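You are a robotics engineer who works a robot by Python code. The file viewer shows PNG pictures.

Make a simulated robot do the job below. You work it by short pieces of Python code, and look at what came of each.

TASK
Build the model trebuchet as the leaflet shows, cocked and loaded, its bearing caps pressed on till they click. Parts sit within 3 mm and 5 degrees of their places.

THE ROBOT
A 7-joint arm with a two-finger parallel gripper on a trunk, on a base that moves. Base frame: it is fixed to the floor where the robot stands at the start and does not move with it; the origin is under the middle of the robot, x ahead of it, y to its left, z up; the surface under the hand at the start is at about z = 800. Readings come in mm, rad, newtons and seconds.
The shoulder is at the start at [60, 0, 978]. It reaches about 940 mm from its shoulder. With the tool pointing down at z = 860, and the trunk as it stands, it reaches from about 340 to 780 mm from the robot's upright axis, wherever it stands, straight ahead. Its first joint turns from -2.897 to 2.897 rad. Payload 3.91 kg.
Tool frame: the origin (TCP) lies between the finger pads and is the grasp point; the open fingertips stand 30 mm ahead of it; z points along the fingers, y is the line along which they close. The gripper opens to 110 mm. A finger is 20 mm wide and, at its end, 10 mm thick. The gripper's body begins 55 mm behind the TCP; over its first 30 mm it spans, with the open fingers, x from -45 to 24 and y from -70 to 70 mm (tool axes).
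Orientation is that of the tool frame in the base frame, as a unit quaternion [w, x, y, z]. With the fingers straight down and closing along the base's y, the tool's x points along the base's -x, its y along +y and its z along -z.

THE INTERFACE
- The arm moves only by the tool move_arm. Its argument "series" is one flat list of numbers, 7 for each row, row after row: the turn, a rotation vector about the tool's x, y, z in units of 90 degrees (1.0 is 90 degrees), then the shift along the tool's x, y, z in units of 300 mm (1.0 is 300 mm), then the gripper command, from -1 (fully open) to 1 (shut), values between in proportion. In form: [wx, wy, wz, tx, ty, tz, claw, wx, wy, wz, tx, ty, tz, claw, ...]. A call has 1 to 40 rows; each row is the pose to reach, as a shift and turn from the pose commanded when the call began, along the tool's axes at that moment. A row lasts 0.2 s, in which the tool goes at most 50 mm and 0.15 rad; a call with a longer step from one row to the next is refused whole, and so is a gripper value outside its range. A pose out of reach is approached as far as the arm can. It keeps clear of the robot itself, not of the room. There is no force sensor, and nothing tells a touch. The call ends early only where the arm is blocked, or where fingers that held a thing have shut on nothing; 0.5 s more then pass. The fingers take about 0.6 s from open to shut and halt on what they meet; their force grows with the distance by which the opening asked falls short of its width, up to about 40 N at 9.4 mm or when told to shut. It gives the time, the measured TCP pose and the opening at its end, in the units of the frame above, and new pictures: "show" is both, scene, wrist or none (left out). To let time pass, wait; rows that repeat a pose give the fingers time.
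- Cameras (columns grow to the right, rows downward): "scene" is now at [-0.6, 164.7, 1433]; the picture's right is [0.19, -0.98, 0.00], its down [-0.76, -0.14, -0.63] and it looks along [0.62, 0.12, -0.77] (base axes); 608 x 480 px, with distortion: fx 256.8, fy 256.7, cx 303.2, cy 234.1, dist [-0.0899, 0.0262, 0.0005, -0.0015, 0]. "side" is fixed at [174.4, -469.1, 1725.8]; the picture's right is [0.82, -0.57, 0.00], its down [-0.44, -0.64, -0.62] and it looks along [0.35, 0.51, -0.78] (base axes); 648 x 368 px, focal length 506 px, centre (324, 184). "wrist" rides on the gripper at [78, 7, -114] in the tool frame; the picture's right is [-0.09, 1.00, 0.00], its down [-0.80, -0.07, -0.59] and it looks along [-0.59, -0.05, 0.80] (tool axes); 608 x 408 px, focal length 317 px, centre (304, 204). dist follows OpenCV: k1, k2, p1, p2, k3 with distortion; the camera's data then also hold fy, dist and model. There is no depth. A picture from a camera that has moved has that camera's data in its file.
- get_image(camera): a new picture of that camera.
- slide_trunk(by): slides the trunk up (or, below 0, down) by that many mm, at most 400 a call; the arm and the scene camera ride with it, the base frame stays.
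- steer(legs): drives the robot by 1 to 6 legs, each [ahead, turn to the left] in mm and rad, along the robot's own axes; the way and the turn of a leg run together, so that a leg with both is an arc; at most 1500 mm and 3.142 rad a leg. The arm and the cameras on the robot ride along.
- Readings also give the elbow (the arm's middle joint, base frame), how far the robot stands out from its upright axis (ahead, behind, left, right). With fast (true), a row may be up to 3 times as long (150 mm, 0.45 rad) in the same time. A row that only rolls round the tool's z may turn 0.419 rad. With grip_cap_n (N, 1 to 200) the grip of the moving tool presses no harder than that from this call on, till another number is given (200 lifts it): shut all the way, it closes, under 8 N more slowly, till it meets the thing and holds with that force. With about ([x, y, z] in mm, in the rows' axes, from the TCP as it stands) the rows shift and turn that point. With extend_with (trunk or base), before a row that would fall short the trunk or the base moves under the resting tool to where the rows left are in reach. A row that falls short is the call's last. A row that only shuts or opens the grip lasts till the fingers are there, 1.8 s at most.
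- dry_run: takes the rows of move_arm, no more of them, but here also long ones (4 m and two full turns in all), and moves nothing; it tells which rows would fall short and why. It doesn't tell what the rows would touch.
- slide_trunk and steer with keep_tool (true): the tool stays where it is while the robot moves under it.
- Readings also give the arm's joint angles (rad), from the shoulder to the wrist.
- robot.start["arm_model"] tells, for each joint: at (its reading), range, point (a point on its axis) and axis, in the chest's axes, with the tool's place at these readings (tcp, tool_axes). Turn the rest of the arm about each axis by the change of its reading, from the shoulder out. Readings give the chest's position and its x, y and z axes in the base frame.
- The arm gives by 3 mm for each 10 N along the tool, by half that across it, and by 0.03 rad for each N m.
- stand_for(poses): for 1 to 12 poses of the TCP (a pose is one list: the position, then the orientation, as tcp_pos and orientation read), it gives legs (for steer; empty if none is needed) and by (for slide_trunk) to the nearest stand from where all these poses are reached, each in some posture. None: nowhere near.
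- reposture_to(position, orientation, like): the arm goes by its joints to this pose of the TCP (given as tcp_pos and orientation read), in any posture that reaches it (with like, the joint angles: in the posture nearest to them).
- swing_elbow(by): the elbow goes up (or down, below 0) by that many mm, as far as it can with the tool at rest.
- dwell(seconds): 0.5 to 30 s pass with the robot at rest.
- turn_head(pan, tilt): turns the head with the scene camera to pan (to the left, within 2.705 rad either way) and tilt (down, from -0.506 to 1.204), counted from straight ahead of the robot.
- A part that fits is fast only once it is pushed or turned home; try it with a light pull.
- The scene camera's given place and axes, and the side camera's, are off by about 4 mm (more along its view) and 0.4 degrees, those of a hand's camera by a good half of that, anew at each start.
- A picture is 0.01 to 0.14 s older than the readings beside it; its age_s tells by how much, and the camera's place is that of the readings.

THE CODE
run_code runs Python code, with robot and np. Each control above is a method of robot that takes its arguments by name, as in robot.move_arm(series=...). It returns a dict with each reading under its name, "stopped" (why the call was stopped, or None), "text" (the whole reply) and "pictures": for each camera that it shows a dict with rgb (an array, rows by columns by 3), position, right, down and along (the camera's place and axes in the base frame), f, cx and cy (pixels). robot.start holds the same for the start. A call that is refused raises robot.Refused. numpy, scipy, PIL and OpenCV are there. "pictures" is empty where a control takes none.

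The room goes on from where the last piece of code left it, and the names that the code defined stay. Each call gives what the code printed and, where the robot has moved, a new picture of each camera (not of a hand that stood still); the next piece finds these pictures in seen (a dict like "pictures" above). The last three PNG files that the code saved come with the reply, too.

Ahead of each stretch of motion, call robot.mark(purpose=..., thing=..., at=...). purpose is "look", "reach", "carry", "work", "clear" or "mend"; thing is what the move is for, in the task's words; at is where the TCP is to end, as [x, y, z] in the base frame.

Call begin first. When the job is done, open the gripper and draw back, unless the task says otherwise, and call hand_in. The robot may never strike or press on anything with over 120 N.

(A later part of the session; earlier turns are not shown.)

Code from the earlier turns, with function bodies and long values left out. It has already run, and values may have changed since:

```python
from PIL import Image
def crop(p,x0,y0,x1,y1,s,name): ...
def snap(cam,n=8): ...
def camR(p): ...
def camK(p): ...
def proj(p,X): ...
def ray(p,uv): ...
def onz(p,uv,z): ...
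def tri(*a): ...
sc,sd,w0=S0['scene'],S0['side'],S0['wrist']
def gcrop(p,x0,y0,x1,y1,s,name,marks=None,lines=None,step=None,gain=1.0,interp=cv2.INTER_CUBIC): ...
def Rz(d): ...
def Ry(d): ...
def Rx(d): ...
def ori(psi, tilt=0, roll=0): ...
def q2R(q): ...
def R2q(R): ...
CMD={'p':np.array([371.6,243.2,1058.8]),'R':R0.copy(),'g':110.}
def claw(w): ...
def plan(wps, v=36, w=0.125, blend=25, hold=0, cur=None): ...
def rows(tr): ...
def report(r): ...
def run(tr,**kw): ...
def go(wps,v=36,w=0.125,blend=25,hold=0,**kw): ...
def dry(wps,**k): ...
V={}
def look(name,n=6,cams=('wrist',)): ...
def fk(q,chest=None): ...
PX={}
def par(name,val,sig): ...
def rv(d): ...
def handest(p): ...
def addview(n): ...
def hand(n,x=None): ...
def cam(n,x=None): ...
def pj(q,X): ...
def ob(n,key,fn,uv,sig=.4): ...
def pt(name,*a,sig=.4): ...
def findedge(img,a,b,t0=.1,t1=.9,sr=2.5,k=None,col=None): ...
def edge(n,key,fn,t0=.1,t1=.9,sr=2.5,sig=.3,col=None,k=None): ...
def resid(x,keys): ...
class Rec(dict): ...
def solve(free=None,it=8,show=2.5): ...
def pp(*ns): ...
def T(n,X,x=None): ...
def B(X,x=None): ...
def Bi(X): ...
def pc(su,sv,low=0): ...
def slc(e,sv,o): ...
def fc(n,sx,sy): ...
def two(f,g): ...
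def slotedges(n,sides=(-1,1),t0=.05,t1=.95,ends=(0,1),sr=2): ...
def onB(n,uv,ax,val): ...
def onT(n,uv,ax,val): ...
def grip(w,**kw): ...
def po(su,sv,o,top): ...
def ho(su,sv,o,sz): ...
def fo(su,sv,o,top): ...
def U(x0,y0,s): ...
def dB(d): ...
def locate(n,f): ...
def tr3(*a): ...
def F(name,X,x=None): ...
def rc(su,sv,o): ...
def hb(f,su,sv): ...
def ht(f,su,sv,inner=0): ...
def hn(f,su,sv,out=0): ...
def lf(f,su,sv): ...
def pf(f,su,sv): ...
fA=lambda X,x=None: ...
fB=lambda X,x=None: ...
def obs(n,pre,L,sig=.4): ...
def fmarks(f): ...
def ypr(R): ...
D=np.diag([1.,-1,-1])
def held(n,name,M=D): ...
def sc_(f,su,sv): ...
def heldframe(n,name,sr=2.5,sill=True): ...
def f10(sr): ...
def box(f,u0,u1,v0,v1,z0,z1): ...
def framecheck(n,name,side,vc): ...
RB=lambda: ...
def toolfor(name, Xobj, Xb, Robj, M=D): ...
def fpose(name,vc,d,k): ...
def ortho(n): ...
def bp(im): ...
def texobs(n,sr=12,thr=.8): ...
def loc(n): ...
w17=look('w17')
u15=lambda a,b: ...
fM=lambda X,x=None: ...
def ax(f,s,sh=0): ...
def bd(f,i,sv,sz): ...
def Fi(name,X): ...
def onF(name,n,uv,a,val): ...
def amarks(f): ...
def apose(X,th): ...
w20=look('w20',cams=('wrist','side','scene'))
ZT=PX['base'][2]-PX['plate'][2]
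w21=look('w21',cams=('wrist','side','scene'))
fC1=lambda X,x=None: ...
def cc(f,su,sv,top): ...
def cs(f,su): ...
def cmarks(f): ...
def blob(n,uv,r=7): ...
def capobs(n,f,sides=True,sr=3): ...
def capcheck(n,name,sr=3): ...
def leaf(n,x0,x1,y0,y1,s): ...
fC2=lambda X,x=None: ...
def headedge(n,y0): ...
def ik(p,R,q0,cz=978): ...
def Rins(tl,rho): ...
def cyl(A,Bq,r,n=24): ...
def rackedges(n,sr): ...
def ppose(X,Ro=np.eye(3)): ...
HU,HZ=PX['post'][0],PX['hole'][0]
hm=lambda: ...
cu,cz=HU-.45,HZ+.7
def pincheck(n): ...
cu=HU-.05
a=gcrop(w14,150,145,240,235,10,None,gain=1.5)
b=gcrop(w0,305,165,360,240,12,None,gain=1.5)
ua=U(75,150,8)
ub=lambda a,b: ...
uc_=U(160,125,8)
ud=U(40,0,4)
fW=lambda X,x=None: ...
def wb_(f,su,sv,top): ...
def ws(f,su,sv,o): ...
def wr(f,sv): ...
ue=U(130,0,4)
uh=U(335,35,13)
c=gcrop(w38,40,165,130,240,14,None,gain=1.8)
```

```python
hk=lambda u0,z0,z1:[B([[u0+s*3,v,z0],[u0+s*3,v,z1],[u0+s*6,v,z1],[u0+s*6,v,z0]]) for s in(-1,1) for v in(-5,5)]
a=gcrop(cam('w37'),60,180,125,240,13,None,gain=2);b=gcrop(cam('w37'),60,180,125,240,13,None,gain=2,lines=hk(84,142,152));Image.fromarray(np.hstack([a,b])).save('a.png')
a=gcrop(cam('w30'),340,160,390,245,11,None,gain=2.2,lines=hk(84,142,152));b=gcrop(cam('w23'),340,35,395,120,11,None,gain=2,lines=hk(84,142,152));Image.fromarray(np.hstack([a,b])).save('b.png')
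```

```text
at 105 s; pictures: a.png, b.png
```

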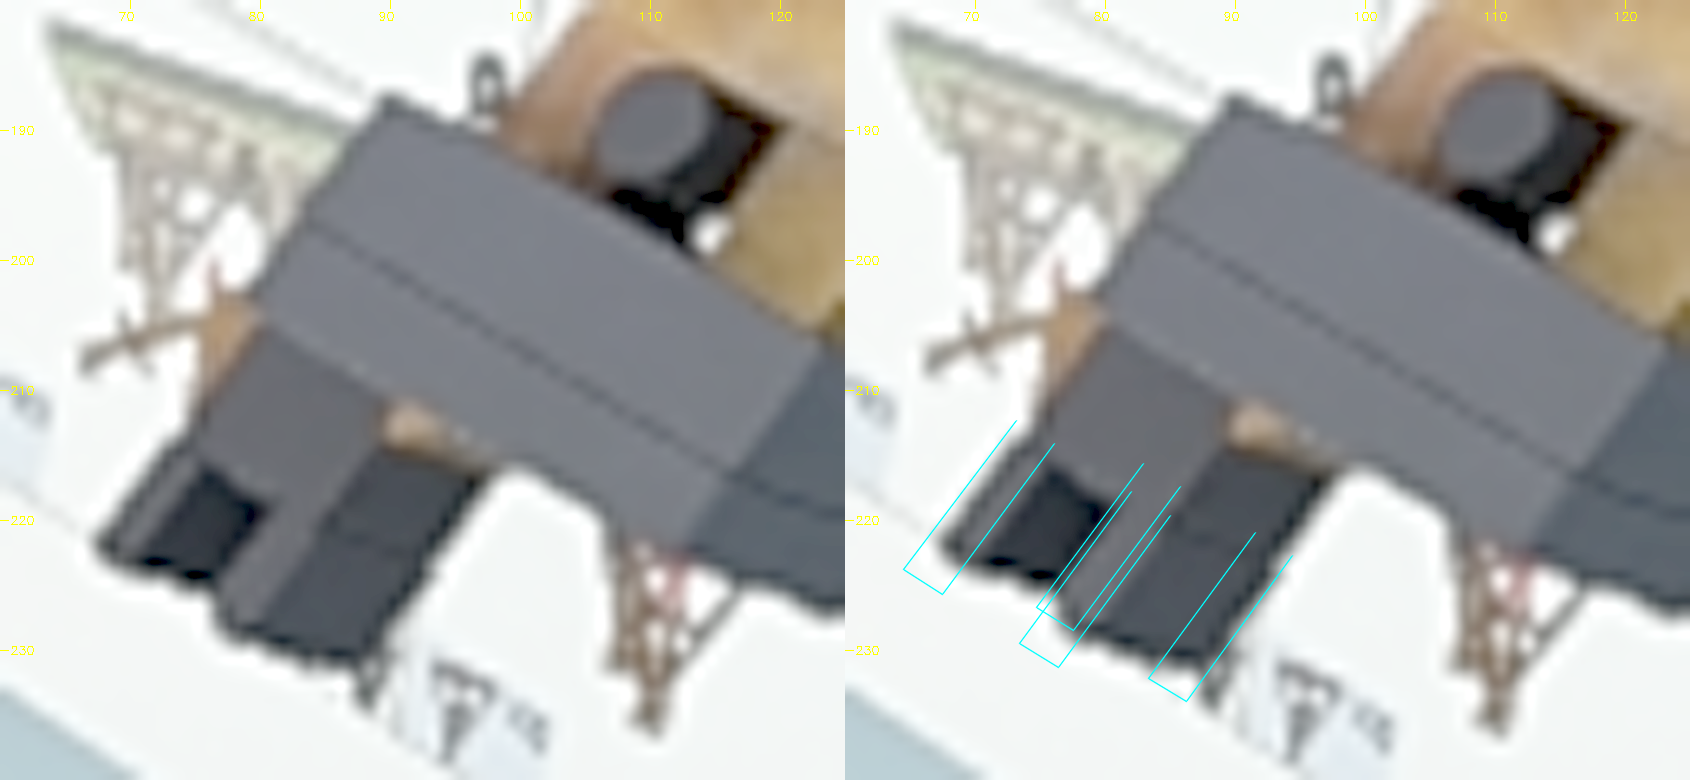

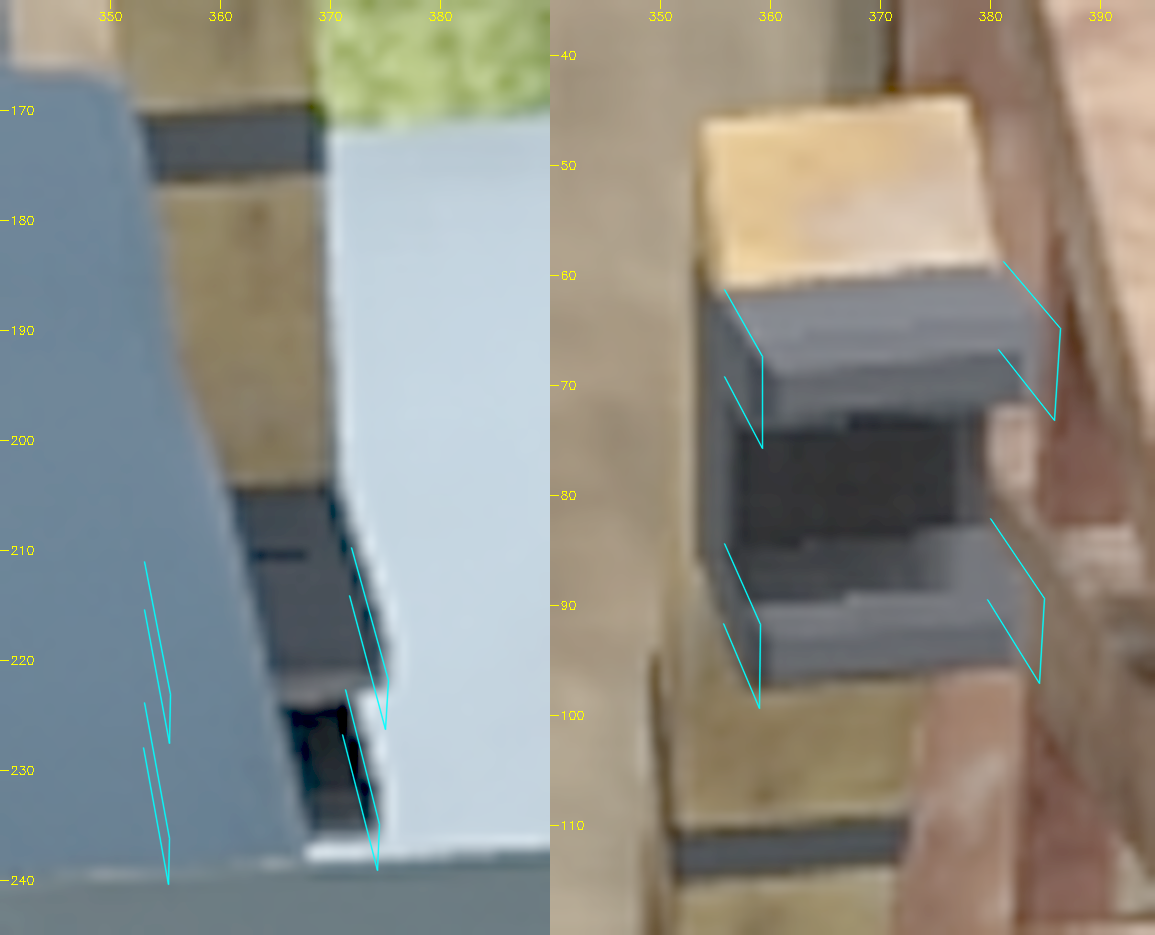

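```python
p,R=CMD['p'].copy(),CMD['R'].copy()
robot.mark(purpose='clear',thing='trigger pin',at=list(p-40*R[:,2]))
Rg=ori(PX['cw'][3]+180);g=fW([0,0,71.4-19+30])
wp=[(p-30*R[:,2],R,28,16),(B([-85,-60,140]),Rins(22,20),36),(B([-60,60,165]),ori(85),52),(g+[0,0,45],Rg,54),(g,Rg,52,14)]
dry(wp)
r=grip(27)
robot.mark(purpose='reach',thing='counterweight',at=list(g))
r=go(wp,blend=18)
w41=look('w41',cams=('wrist','side','scene'));addview('w41')
def wmarks(f): return [g_(PX) for g_ in[wb_(f,1,1,0),wb_(f,1,-1,0),wb_(f,1,1,1),wb_(f,1,-1,1),wb_(f,-1,1,1),wb_(f,-1,-1,1),ws(f,1,1,1),ws(f,1,-1,1),ws(f,-1,1,1),ws(f,-1,-1,1),wr(f,1),wr(f,-1)]]
t,R=hand('w41');print(R.T@(fW([0,0,66.2])-t))
gcrop(cam('w41'),220,60,400,230,7,'a.png',marks=wmarks(fW),gain=1.4)
gcrop(V['w41_side'],195,145,300,235,12,'b.png',gain=1.3)
```

```text
23 every row is in reach
t 105.4 tcp [358.5, 252.9, 892.9] err [-0.27  0.93 -0.01] rot [-0.06  0.24  0.32] w 27.6 stop None q [-1.728, 0.363, -0.717, 2.416, -1.251, 0.588, 1.635] chest 978.0
t 110.5 tcp [540.6, 269.2, 883.7] err [ 1.2   1.61 -0.4 ] rot [-0.06 -0.1  -0.03] w 52.1 stop None q [-0.738, 0.627, -0.326, 1.609, 0.232, 0.944, -1.662] chest 978.0
[ 0.44  1.1  16.17]
at 110 s; pictures: scene, wrist, side, a.png, b.png
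```

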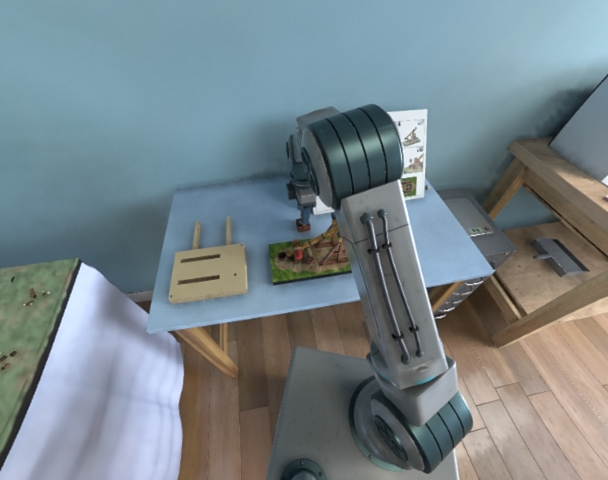

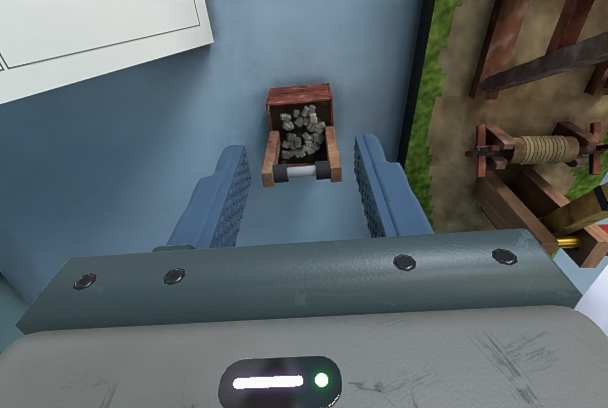

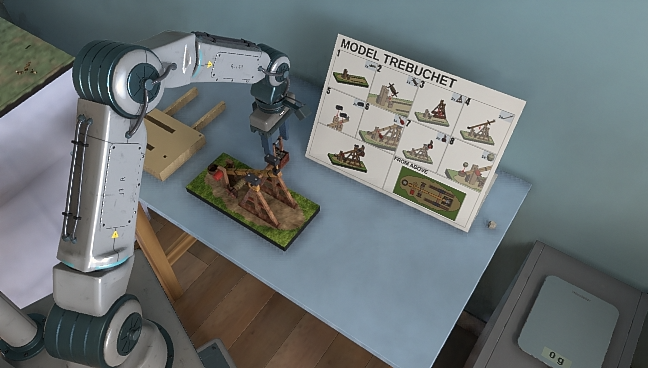

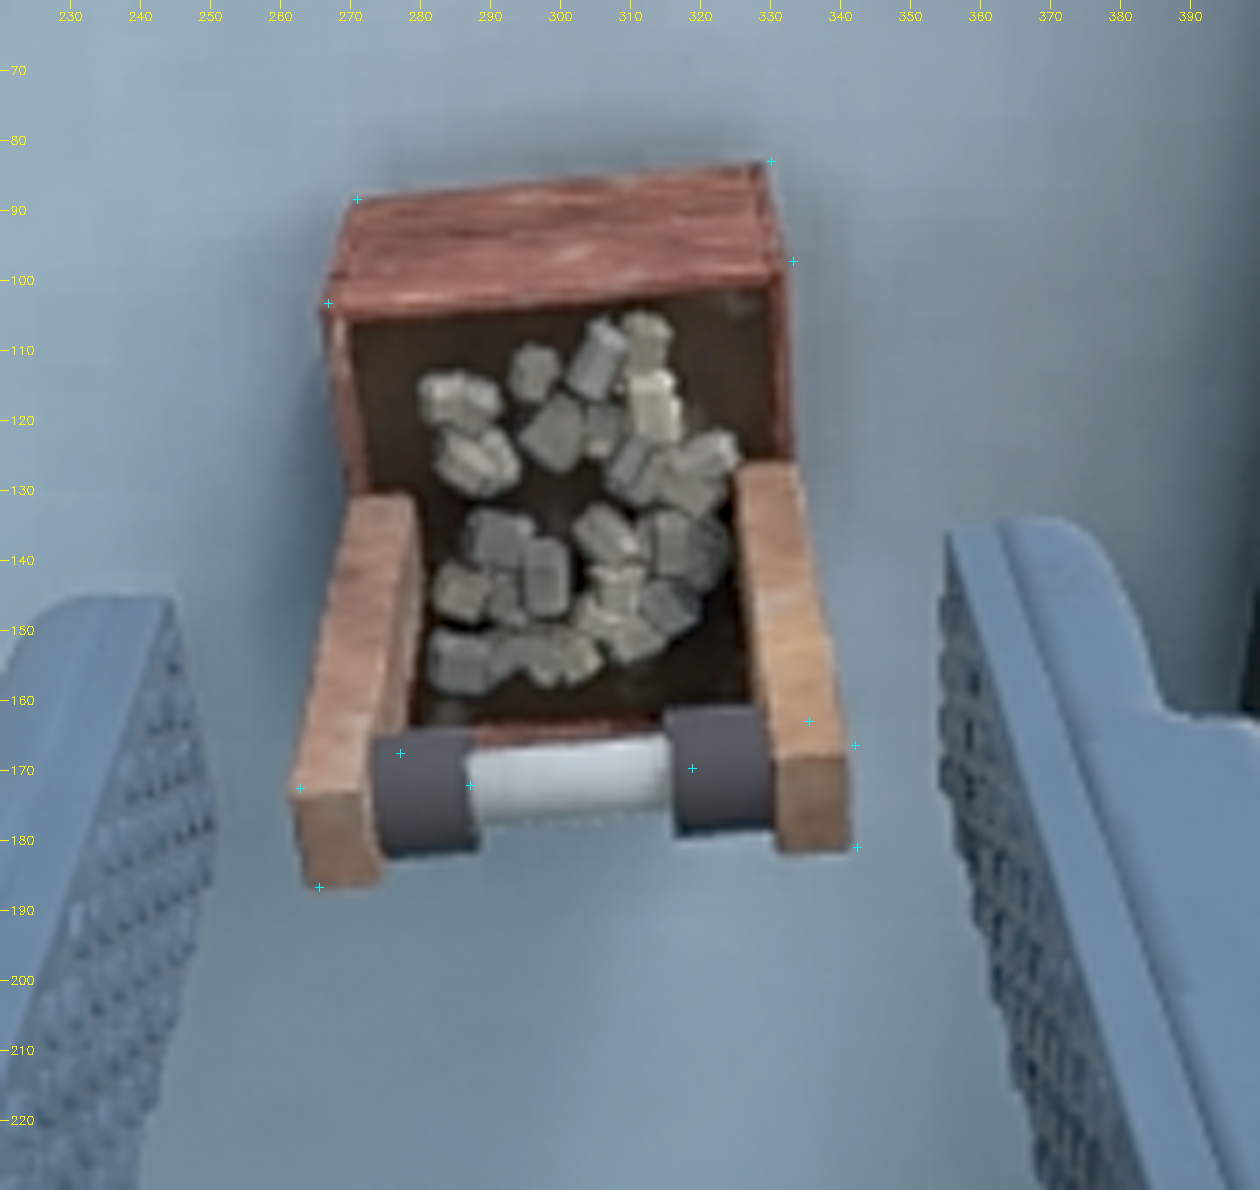

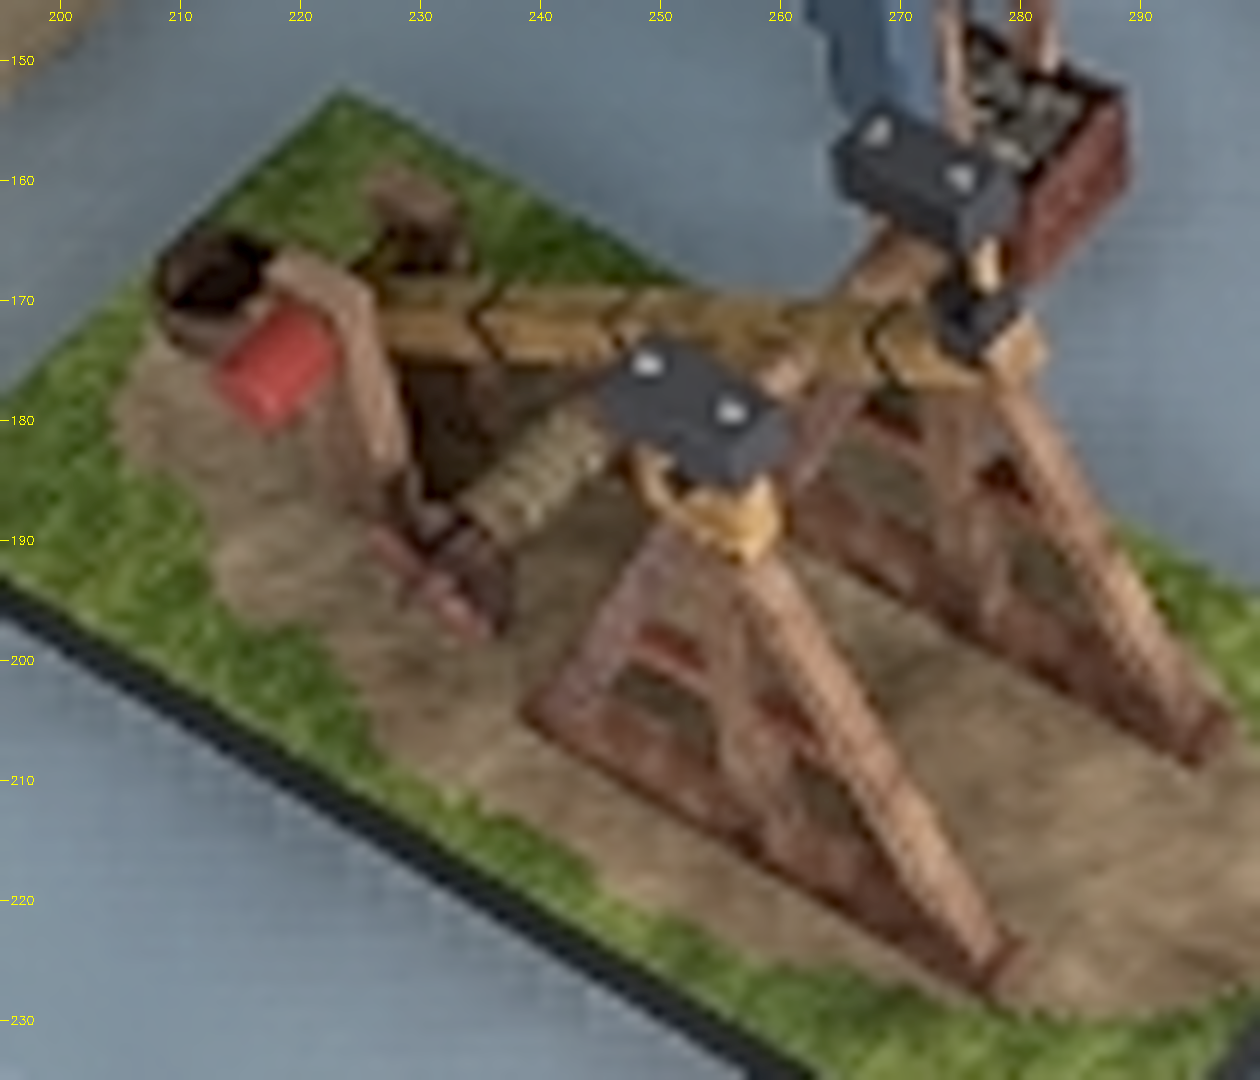

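```python
u41=U(220,60,7);loc('w41')
obs('w41','cw',[(wb_(fW,1,1,0),u41(349,200)),(wb_(fW,1,-1,0),u41(768,161)),(wb_(fW,1,1,1),u41(320,309)),(ws(fW,1,1,1),u41(290,794)),(ws(fW,-1,1,1),u41(305,888)),(ws(fW,-1,1,0),u41(378,885)),(ws(fW,1,-1,0),u41(775,756)),(ws(fW,1,-1,1),u41(848,752)),(ws(fW,-1,-1,0),u41(779,856)),(ws(fW,-1,-1,1),u41(851,852)),(wr(fW,1),u41(473,788)),(wr(fW,-1),u41(670,774))],.4)
solve(['cw','cwd','h_w41'],show=3);pp('cw','cwd')
t,R=hand('w41');o=R.T@(PX['cw'][:3]-t);print(o,ypr(R.T@Rz(PX['cw'][3])@D.T))
par('hW',[o[0],0.05,o[2],0,0,0],np.array([.5,.3,.5,.3,1,.3]));BZ=PX['cwd'][6]
def wpose(X,tl): p,R=toolfor('hW',[0,0,BZ],X,Ry(-tl));return (p,R,0)
print(Ry(-12)@[0,0,-40])
r=grip(0)
if 31<r['gripper_width']<37:
    robot.mark(purpose='carry',thing='counterweight',at=list(wpose([83.6,0,145],0)[0]))
    r=go([(CMD['p']+[0,0,35],None,0,16),wpose([25,118,150],0)+(28,),wpose([140,85,160],5)+(28,),wpose([145,5,160],11)+(25,),wpose([112,0,159],12)+(14,)],blend=22)
    w42=look('w42',cams=('wrist','side','scene'));addview('w42');loc('w42')
    f=held('w42','hW');print(Bi(f([0,0,BZ])))
    gcrop(cam('w42'),220,60,400,250,7,'a.png',marks=wmarks(f),lines=hk(83.6,142.5,151),gain=1.5)
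    gcrop(V['w42_scene'],300,190,400,280,11,'b.png',gain=1.3)
```

```text
w41 tex 36 of 38 shift [-0.11  0.35] sd [0.28 0.25]
rms 0.81
w41 tex 54 of 54 shift [ 0.   -0.03] sd [0.26 0.19]
rms 0.73
w41 h [ 0.21 -0.33  0.56 -0.02  0.06  0.04] hand-cmd [-0.14  1.15  0.53] [-0.04 -0.07 -0.03]
rms 0.8
cw [539.67 267.92 801.3  -65.72] +- [0.07 0.12 0.25 0.15]
cwd [19.7  17.8  26.12  3.74 13.2  71.52 66.51  6.68] +- [0.1  0.07 0.32 0.07 0.1  0.26 0.32 0.13]
[-0.08  0.5  82.97] [0.04 0.   0.03]
[  8.32   0.   -39.13]
t 111.2 tcp [540.7, 268.9, 883.8] err [ 1.3   1.31 -0.3 ] rot [-0.16 -0.03  0.13] w 35.3 stop None q [-0.738, 0.627, -0.325, 1.609, 0.232, 0.946, -1.663] chest 978.0
t 115.1 tcp [467.5, 96.8, 994.9] err [ 0.67 -0.13 -0.66] rot [ 0.16  0.16 -0.11] w 35.3 stop None q [-0.737, 0.175, -0.449, 1.96, -0.154, 1.018, -1.56] chest 978.1
w42 tex 46 of 46 shift [0.07 0.09] sd [0.14 0.14]
rms 0.29
w42 tex 44 of 44 shift [0.01 0.02] sd [0.08 0.13]
rms 0.25
w42 h [-0.09  0.05  0.25  0.01  0.    0.05] hand-cmd [0.52 0.5  1.05] [-0.11  0.22 -0.04]
[112.46   0.47 160.04]
at 115 s; pictures: scene, wrist, side, a.png, b.png
```

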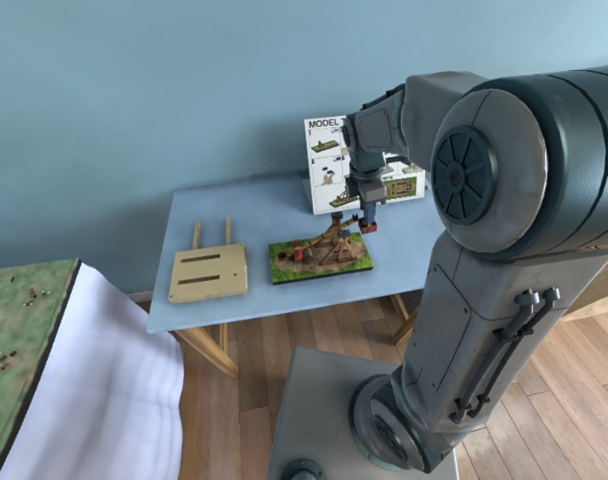

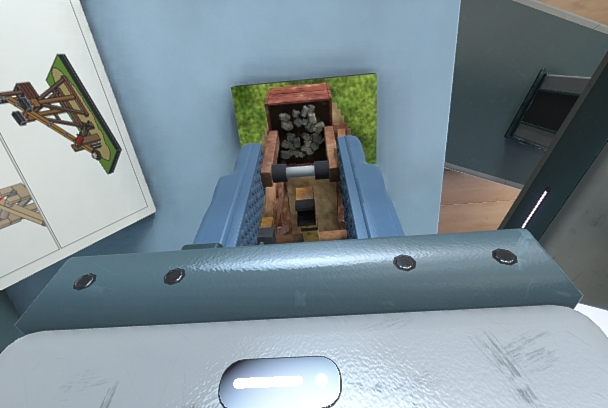

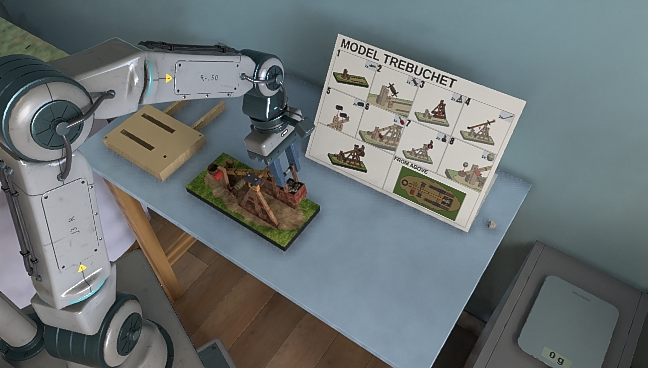

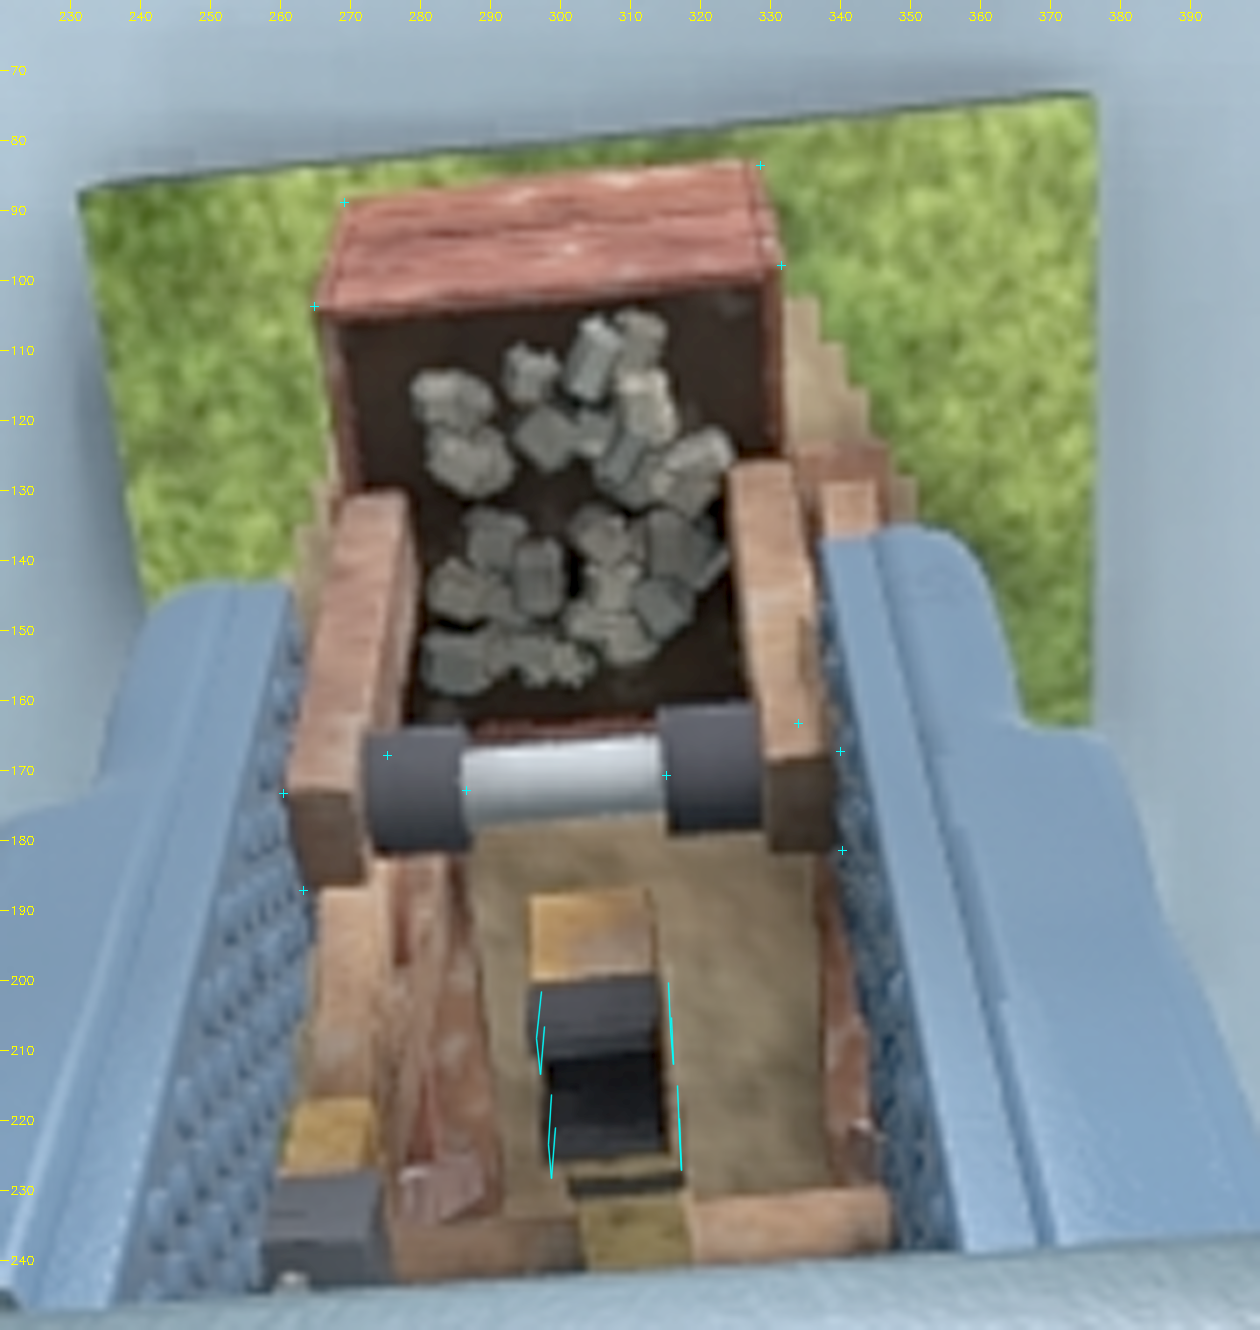

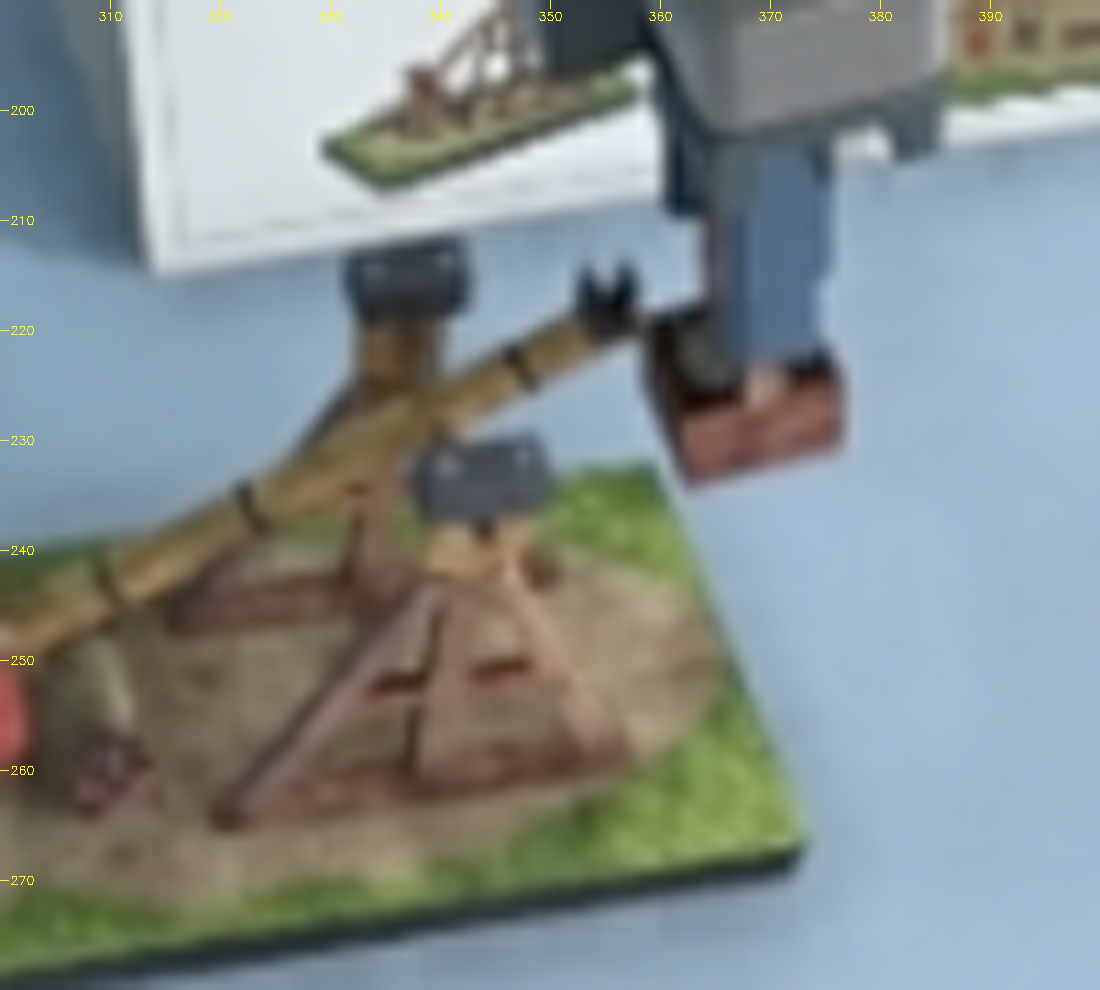

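```python
for nm,uv in[('floor a',(76,215.3)),('floor b',(80.8,219.3)),('outer top',(67.4,222.4)),('inner top',(77.2,228.6))]: print(nm,onB('w37',uv,1,-4.4))
for z in(149,150,151): print(z,onB('w42',(306.7,225.3),2,z),onB('w42',(305,210.6),2,z))
print(onB('w42',(304.6,199.8),2,141.5),onB('w42',(304.3,187.2),2,133))
gcrop(w42,280,180,330,240,18,'a.png',gain=2.2,step=5)
Image.fromarray(leaf('w42',50,170,5,95,12)).save('b.png')
```

```text
floor a [ 86.97  -4.4  142.84]
floor b [ 81.58  -4.4  143.46]
outer top [ 89.25  -4.4  150.23]
inner top [ 79.32  -4.4  150.25]
149 [ 78.04   0.71 149.  ] [ 86.94   0.87 149.  ]
150 [ 78.58   0.65 150.  ] [ 87.42   0.82 150.  ]
151 [ 79.12   0.6  151.  ] [ 87.91   0.76 151.  ]
[ 89.89   0.94 141.5 ] [ 93.94   0.89 133.  ]
at 115 s; pictures: a.png, b.png
```

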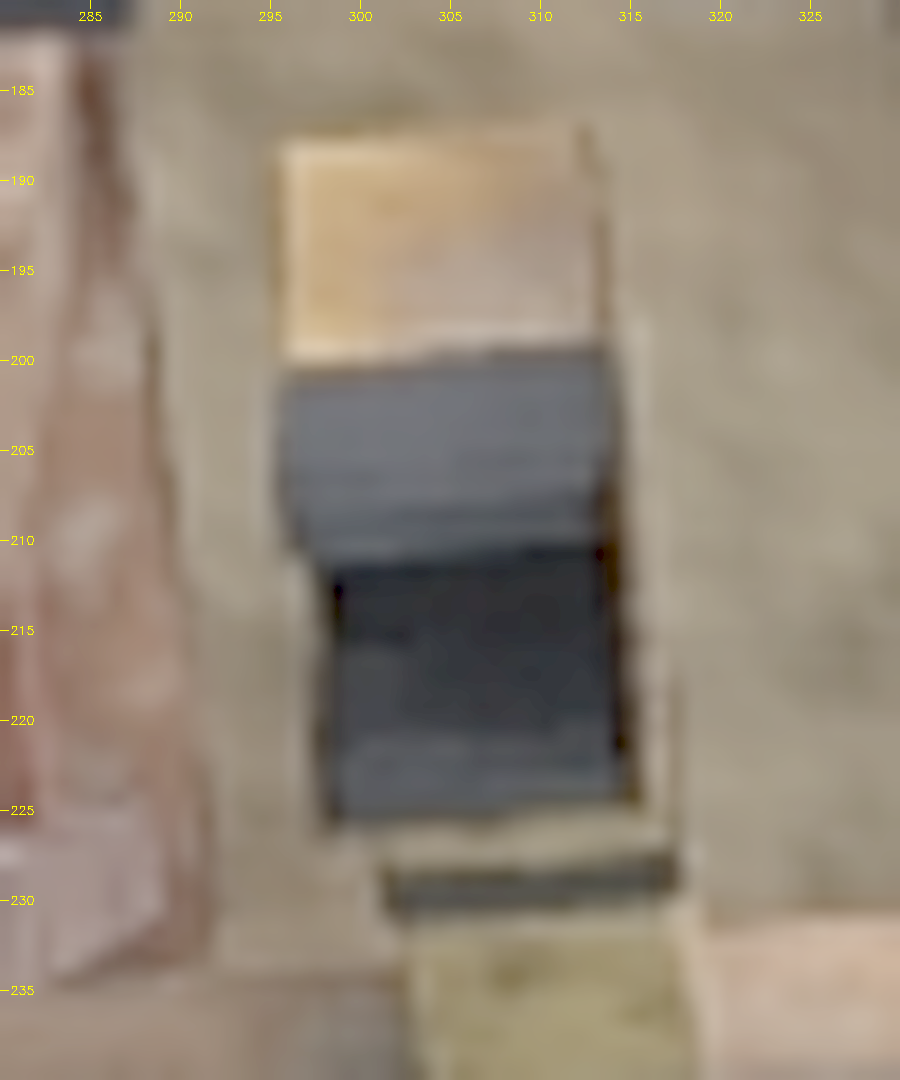

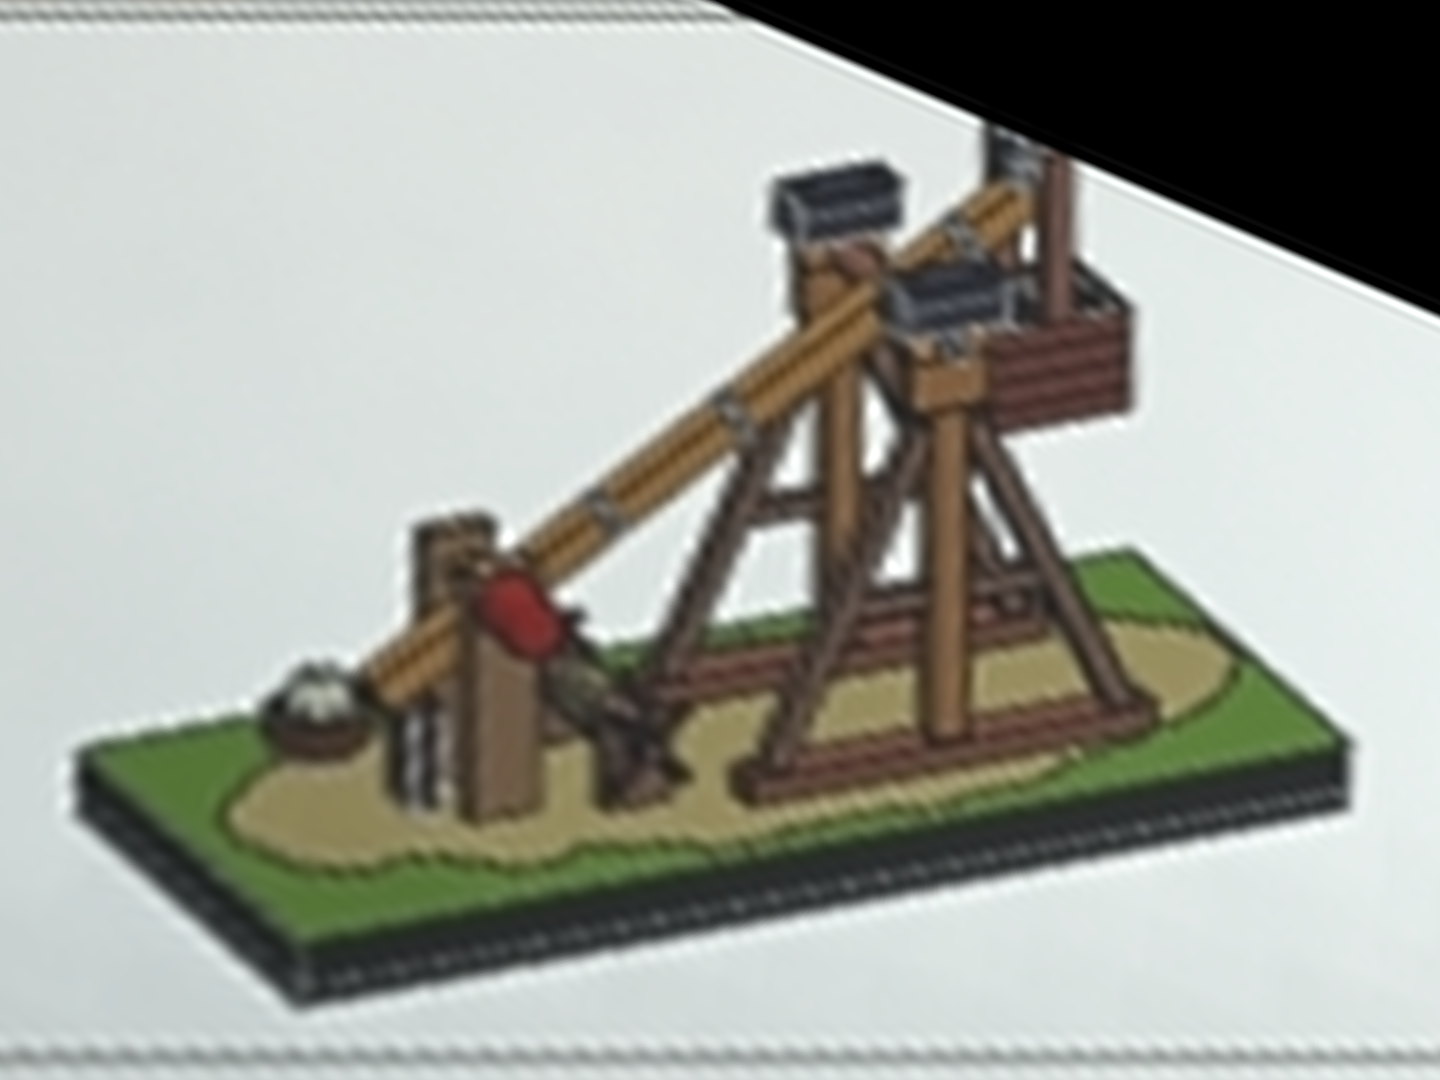

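```python
r=go([wpose([92,.3,158],12)+(10,),wpose([83.9,.4,156.5],11)+(5,),wpose([83.9,.4,149],6)+(3,)],blend=1)
def cwcheck(n):
    look(n,cams=('wrist','side','scene'));addview(n);loc(n);f=held(n,'hW');print(Bi(f([0,0,BZ])))
    gcrop(cam(n),250,120,360,230,10,'a.png',marks=wmarks(f),gain=1.8)
    gcrop(V[n+'_side'],195,145,300,235,11,'b.png',gain=1.3)
cwcheck('w43')
```

```text
t 117.1 tcp [458.3, 122.3, 985.7] err [ 0.49  0.55 -0.12] rot [ 0.01 -0.14 -0.12] w 35.3 stop None q [-0.721, 0.178, -0.414, 1.976, -0.042, 0.993, -1.599] chest 978.1
w43 tex 108 of 109 shift [-0.87 -0.03] sd [0.13 0.09]
rms 0.19
w43 tex 116 of 118 shift [ 0.   -0.01] sd [0.09 0.1 ]
rms 0.16
w43 h [ 0.24 -0.68  0.07 -0.05 -0.02  0.02] hand-cmd [0.19 0.16 0.05] [ 0.2  -0.06 -0.03]
[ 84.11   0.62 149.05]
at 117 s; pictures: scene, wrist, side, a.png, b.png
```

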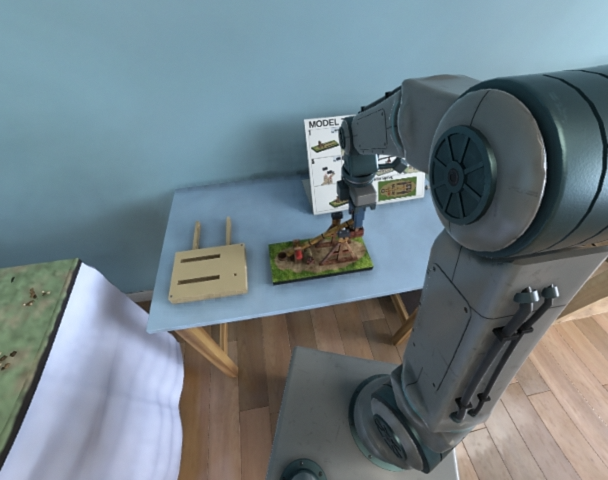

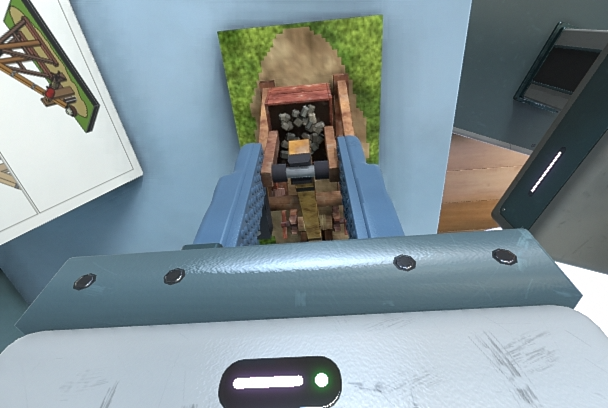

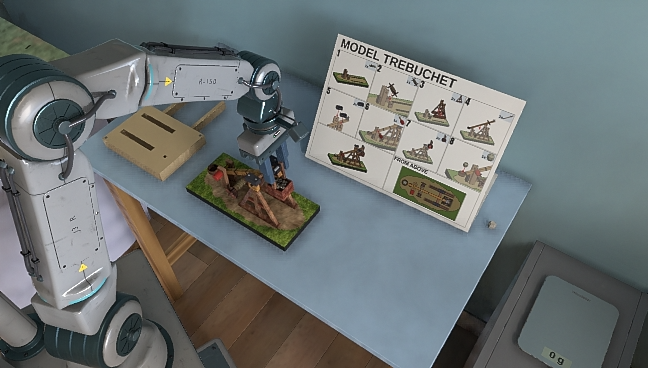

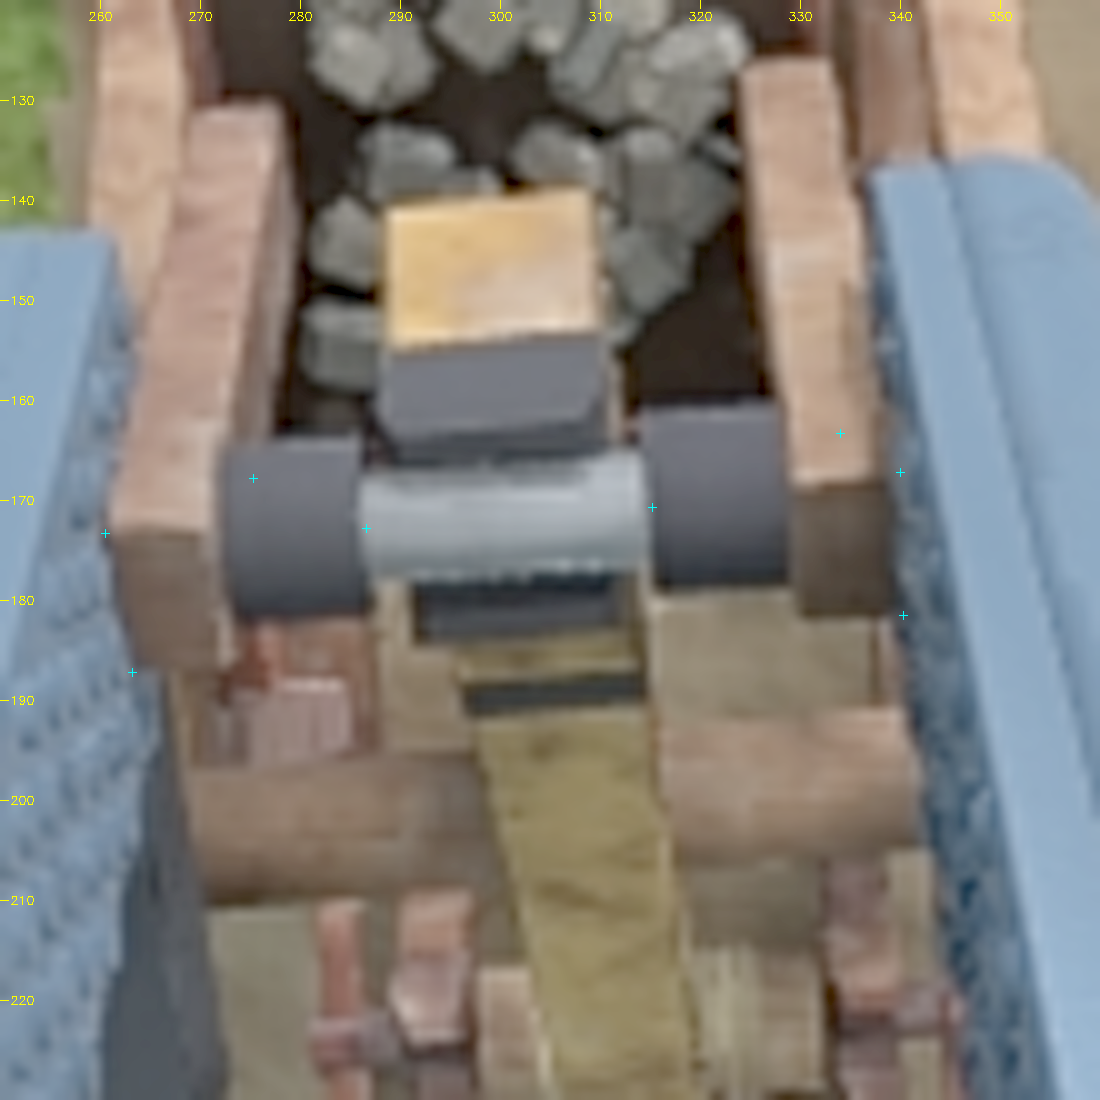

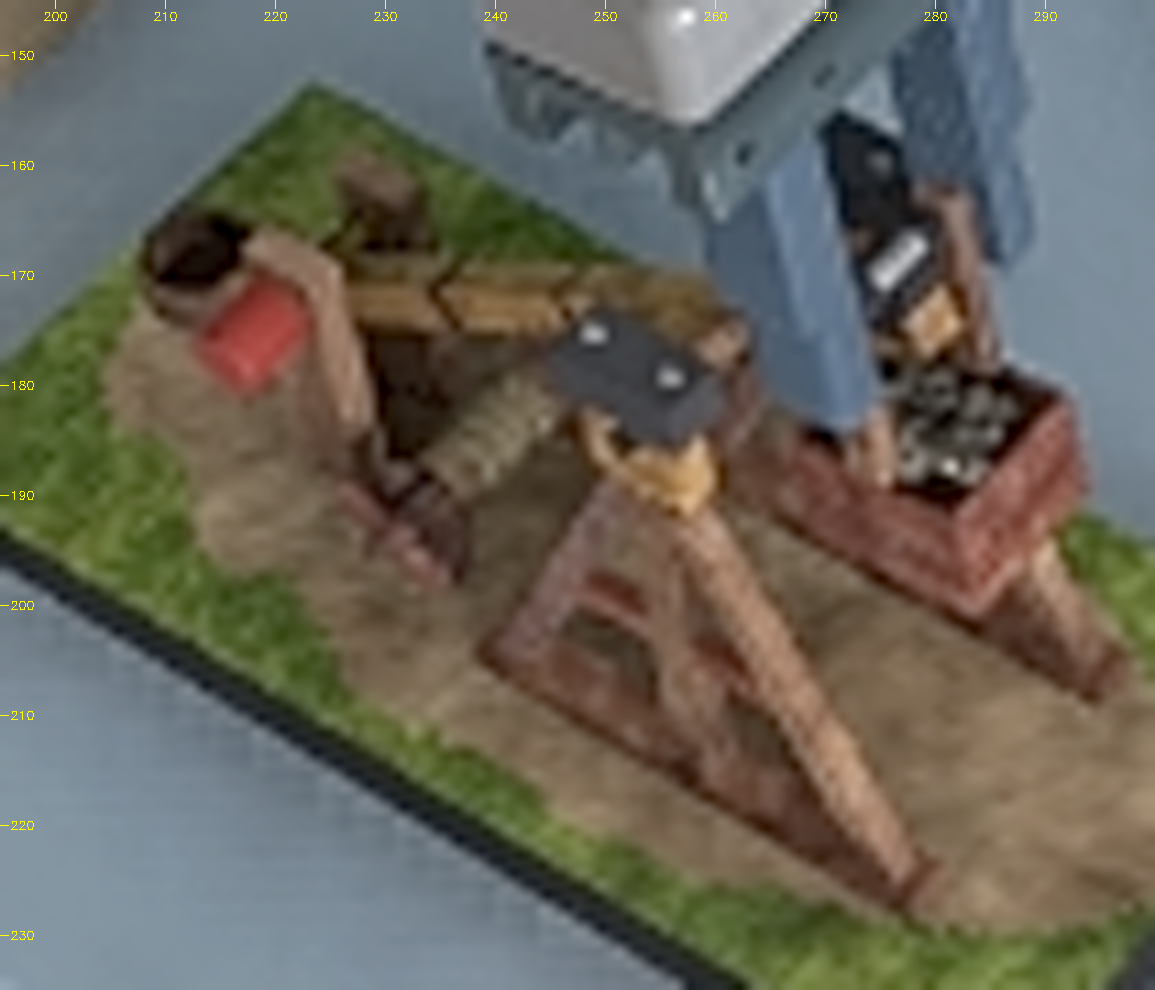

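```python
r=go([wpose([84.0,.1,144.6],0)+(2,)],blend=1,w=.05)
cwcheck('w44')
pt('LBR',('w28',(428,210.7)),sig=.7);solve(['LBR']);print(PX['LBR'],Bi(PX['LBR']))
gcrop(w21,0,150,150,350,5,'c.png')
```

```text
t 118.4 tcp [457.3, 119.2, 980.5] err [-0.88 -0.74 -1.  ] rot [ 0.12 -0.22 -0.06] w 35.3 stop None q [-0.654, 0.182, -0.407, 1.979, 0.089, 0.993, -1.728] chest 978.1
w44 tex 113 of 115 shift [0.13 0.14] sd [0.16 0.15]
rms 0.26
w44 tex 134 of 136 shift [ 0.05 -0.01] sd [0.2  0.15]
rms 0.31
w44 h [-0.15  0.02  0.32 -0.02  0.    0.03] hand-cmd [ 0.07 -0.33  0.25] [ 0.2   0.1  -0.03]
[ 84.04  -0.18 144.85]
rms 0.84
[ 766.98 -142.29  806.24] [439.   195.49 -14.2 ]
at 118 s; pictures: scene, wrist, side, a.png, b.png, c.png
```

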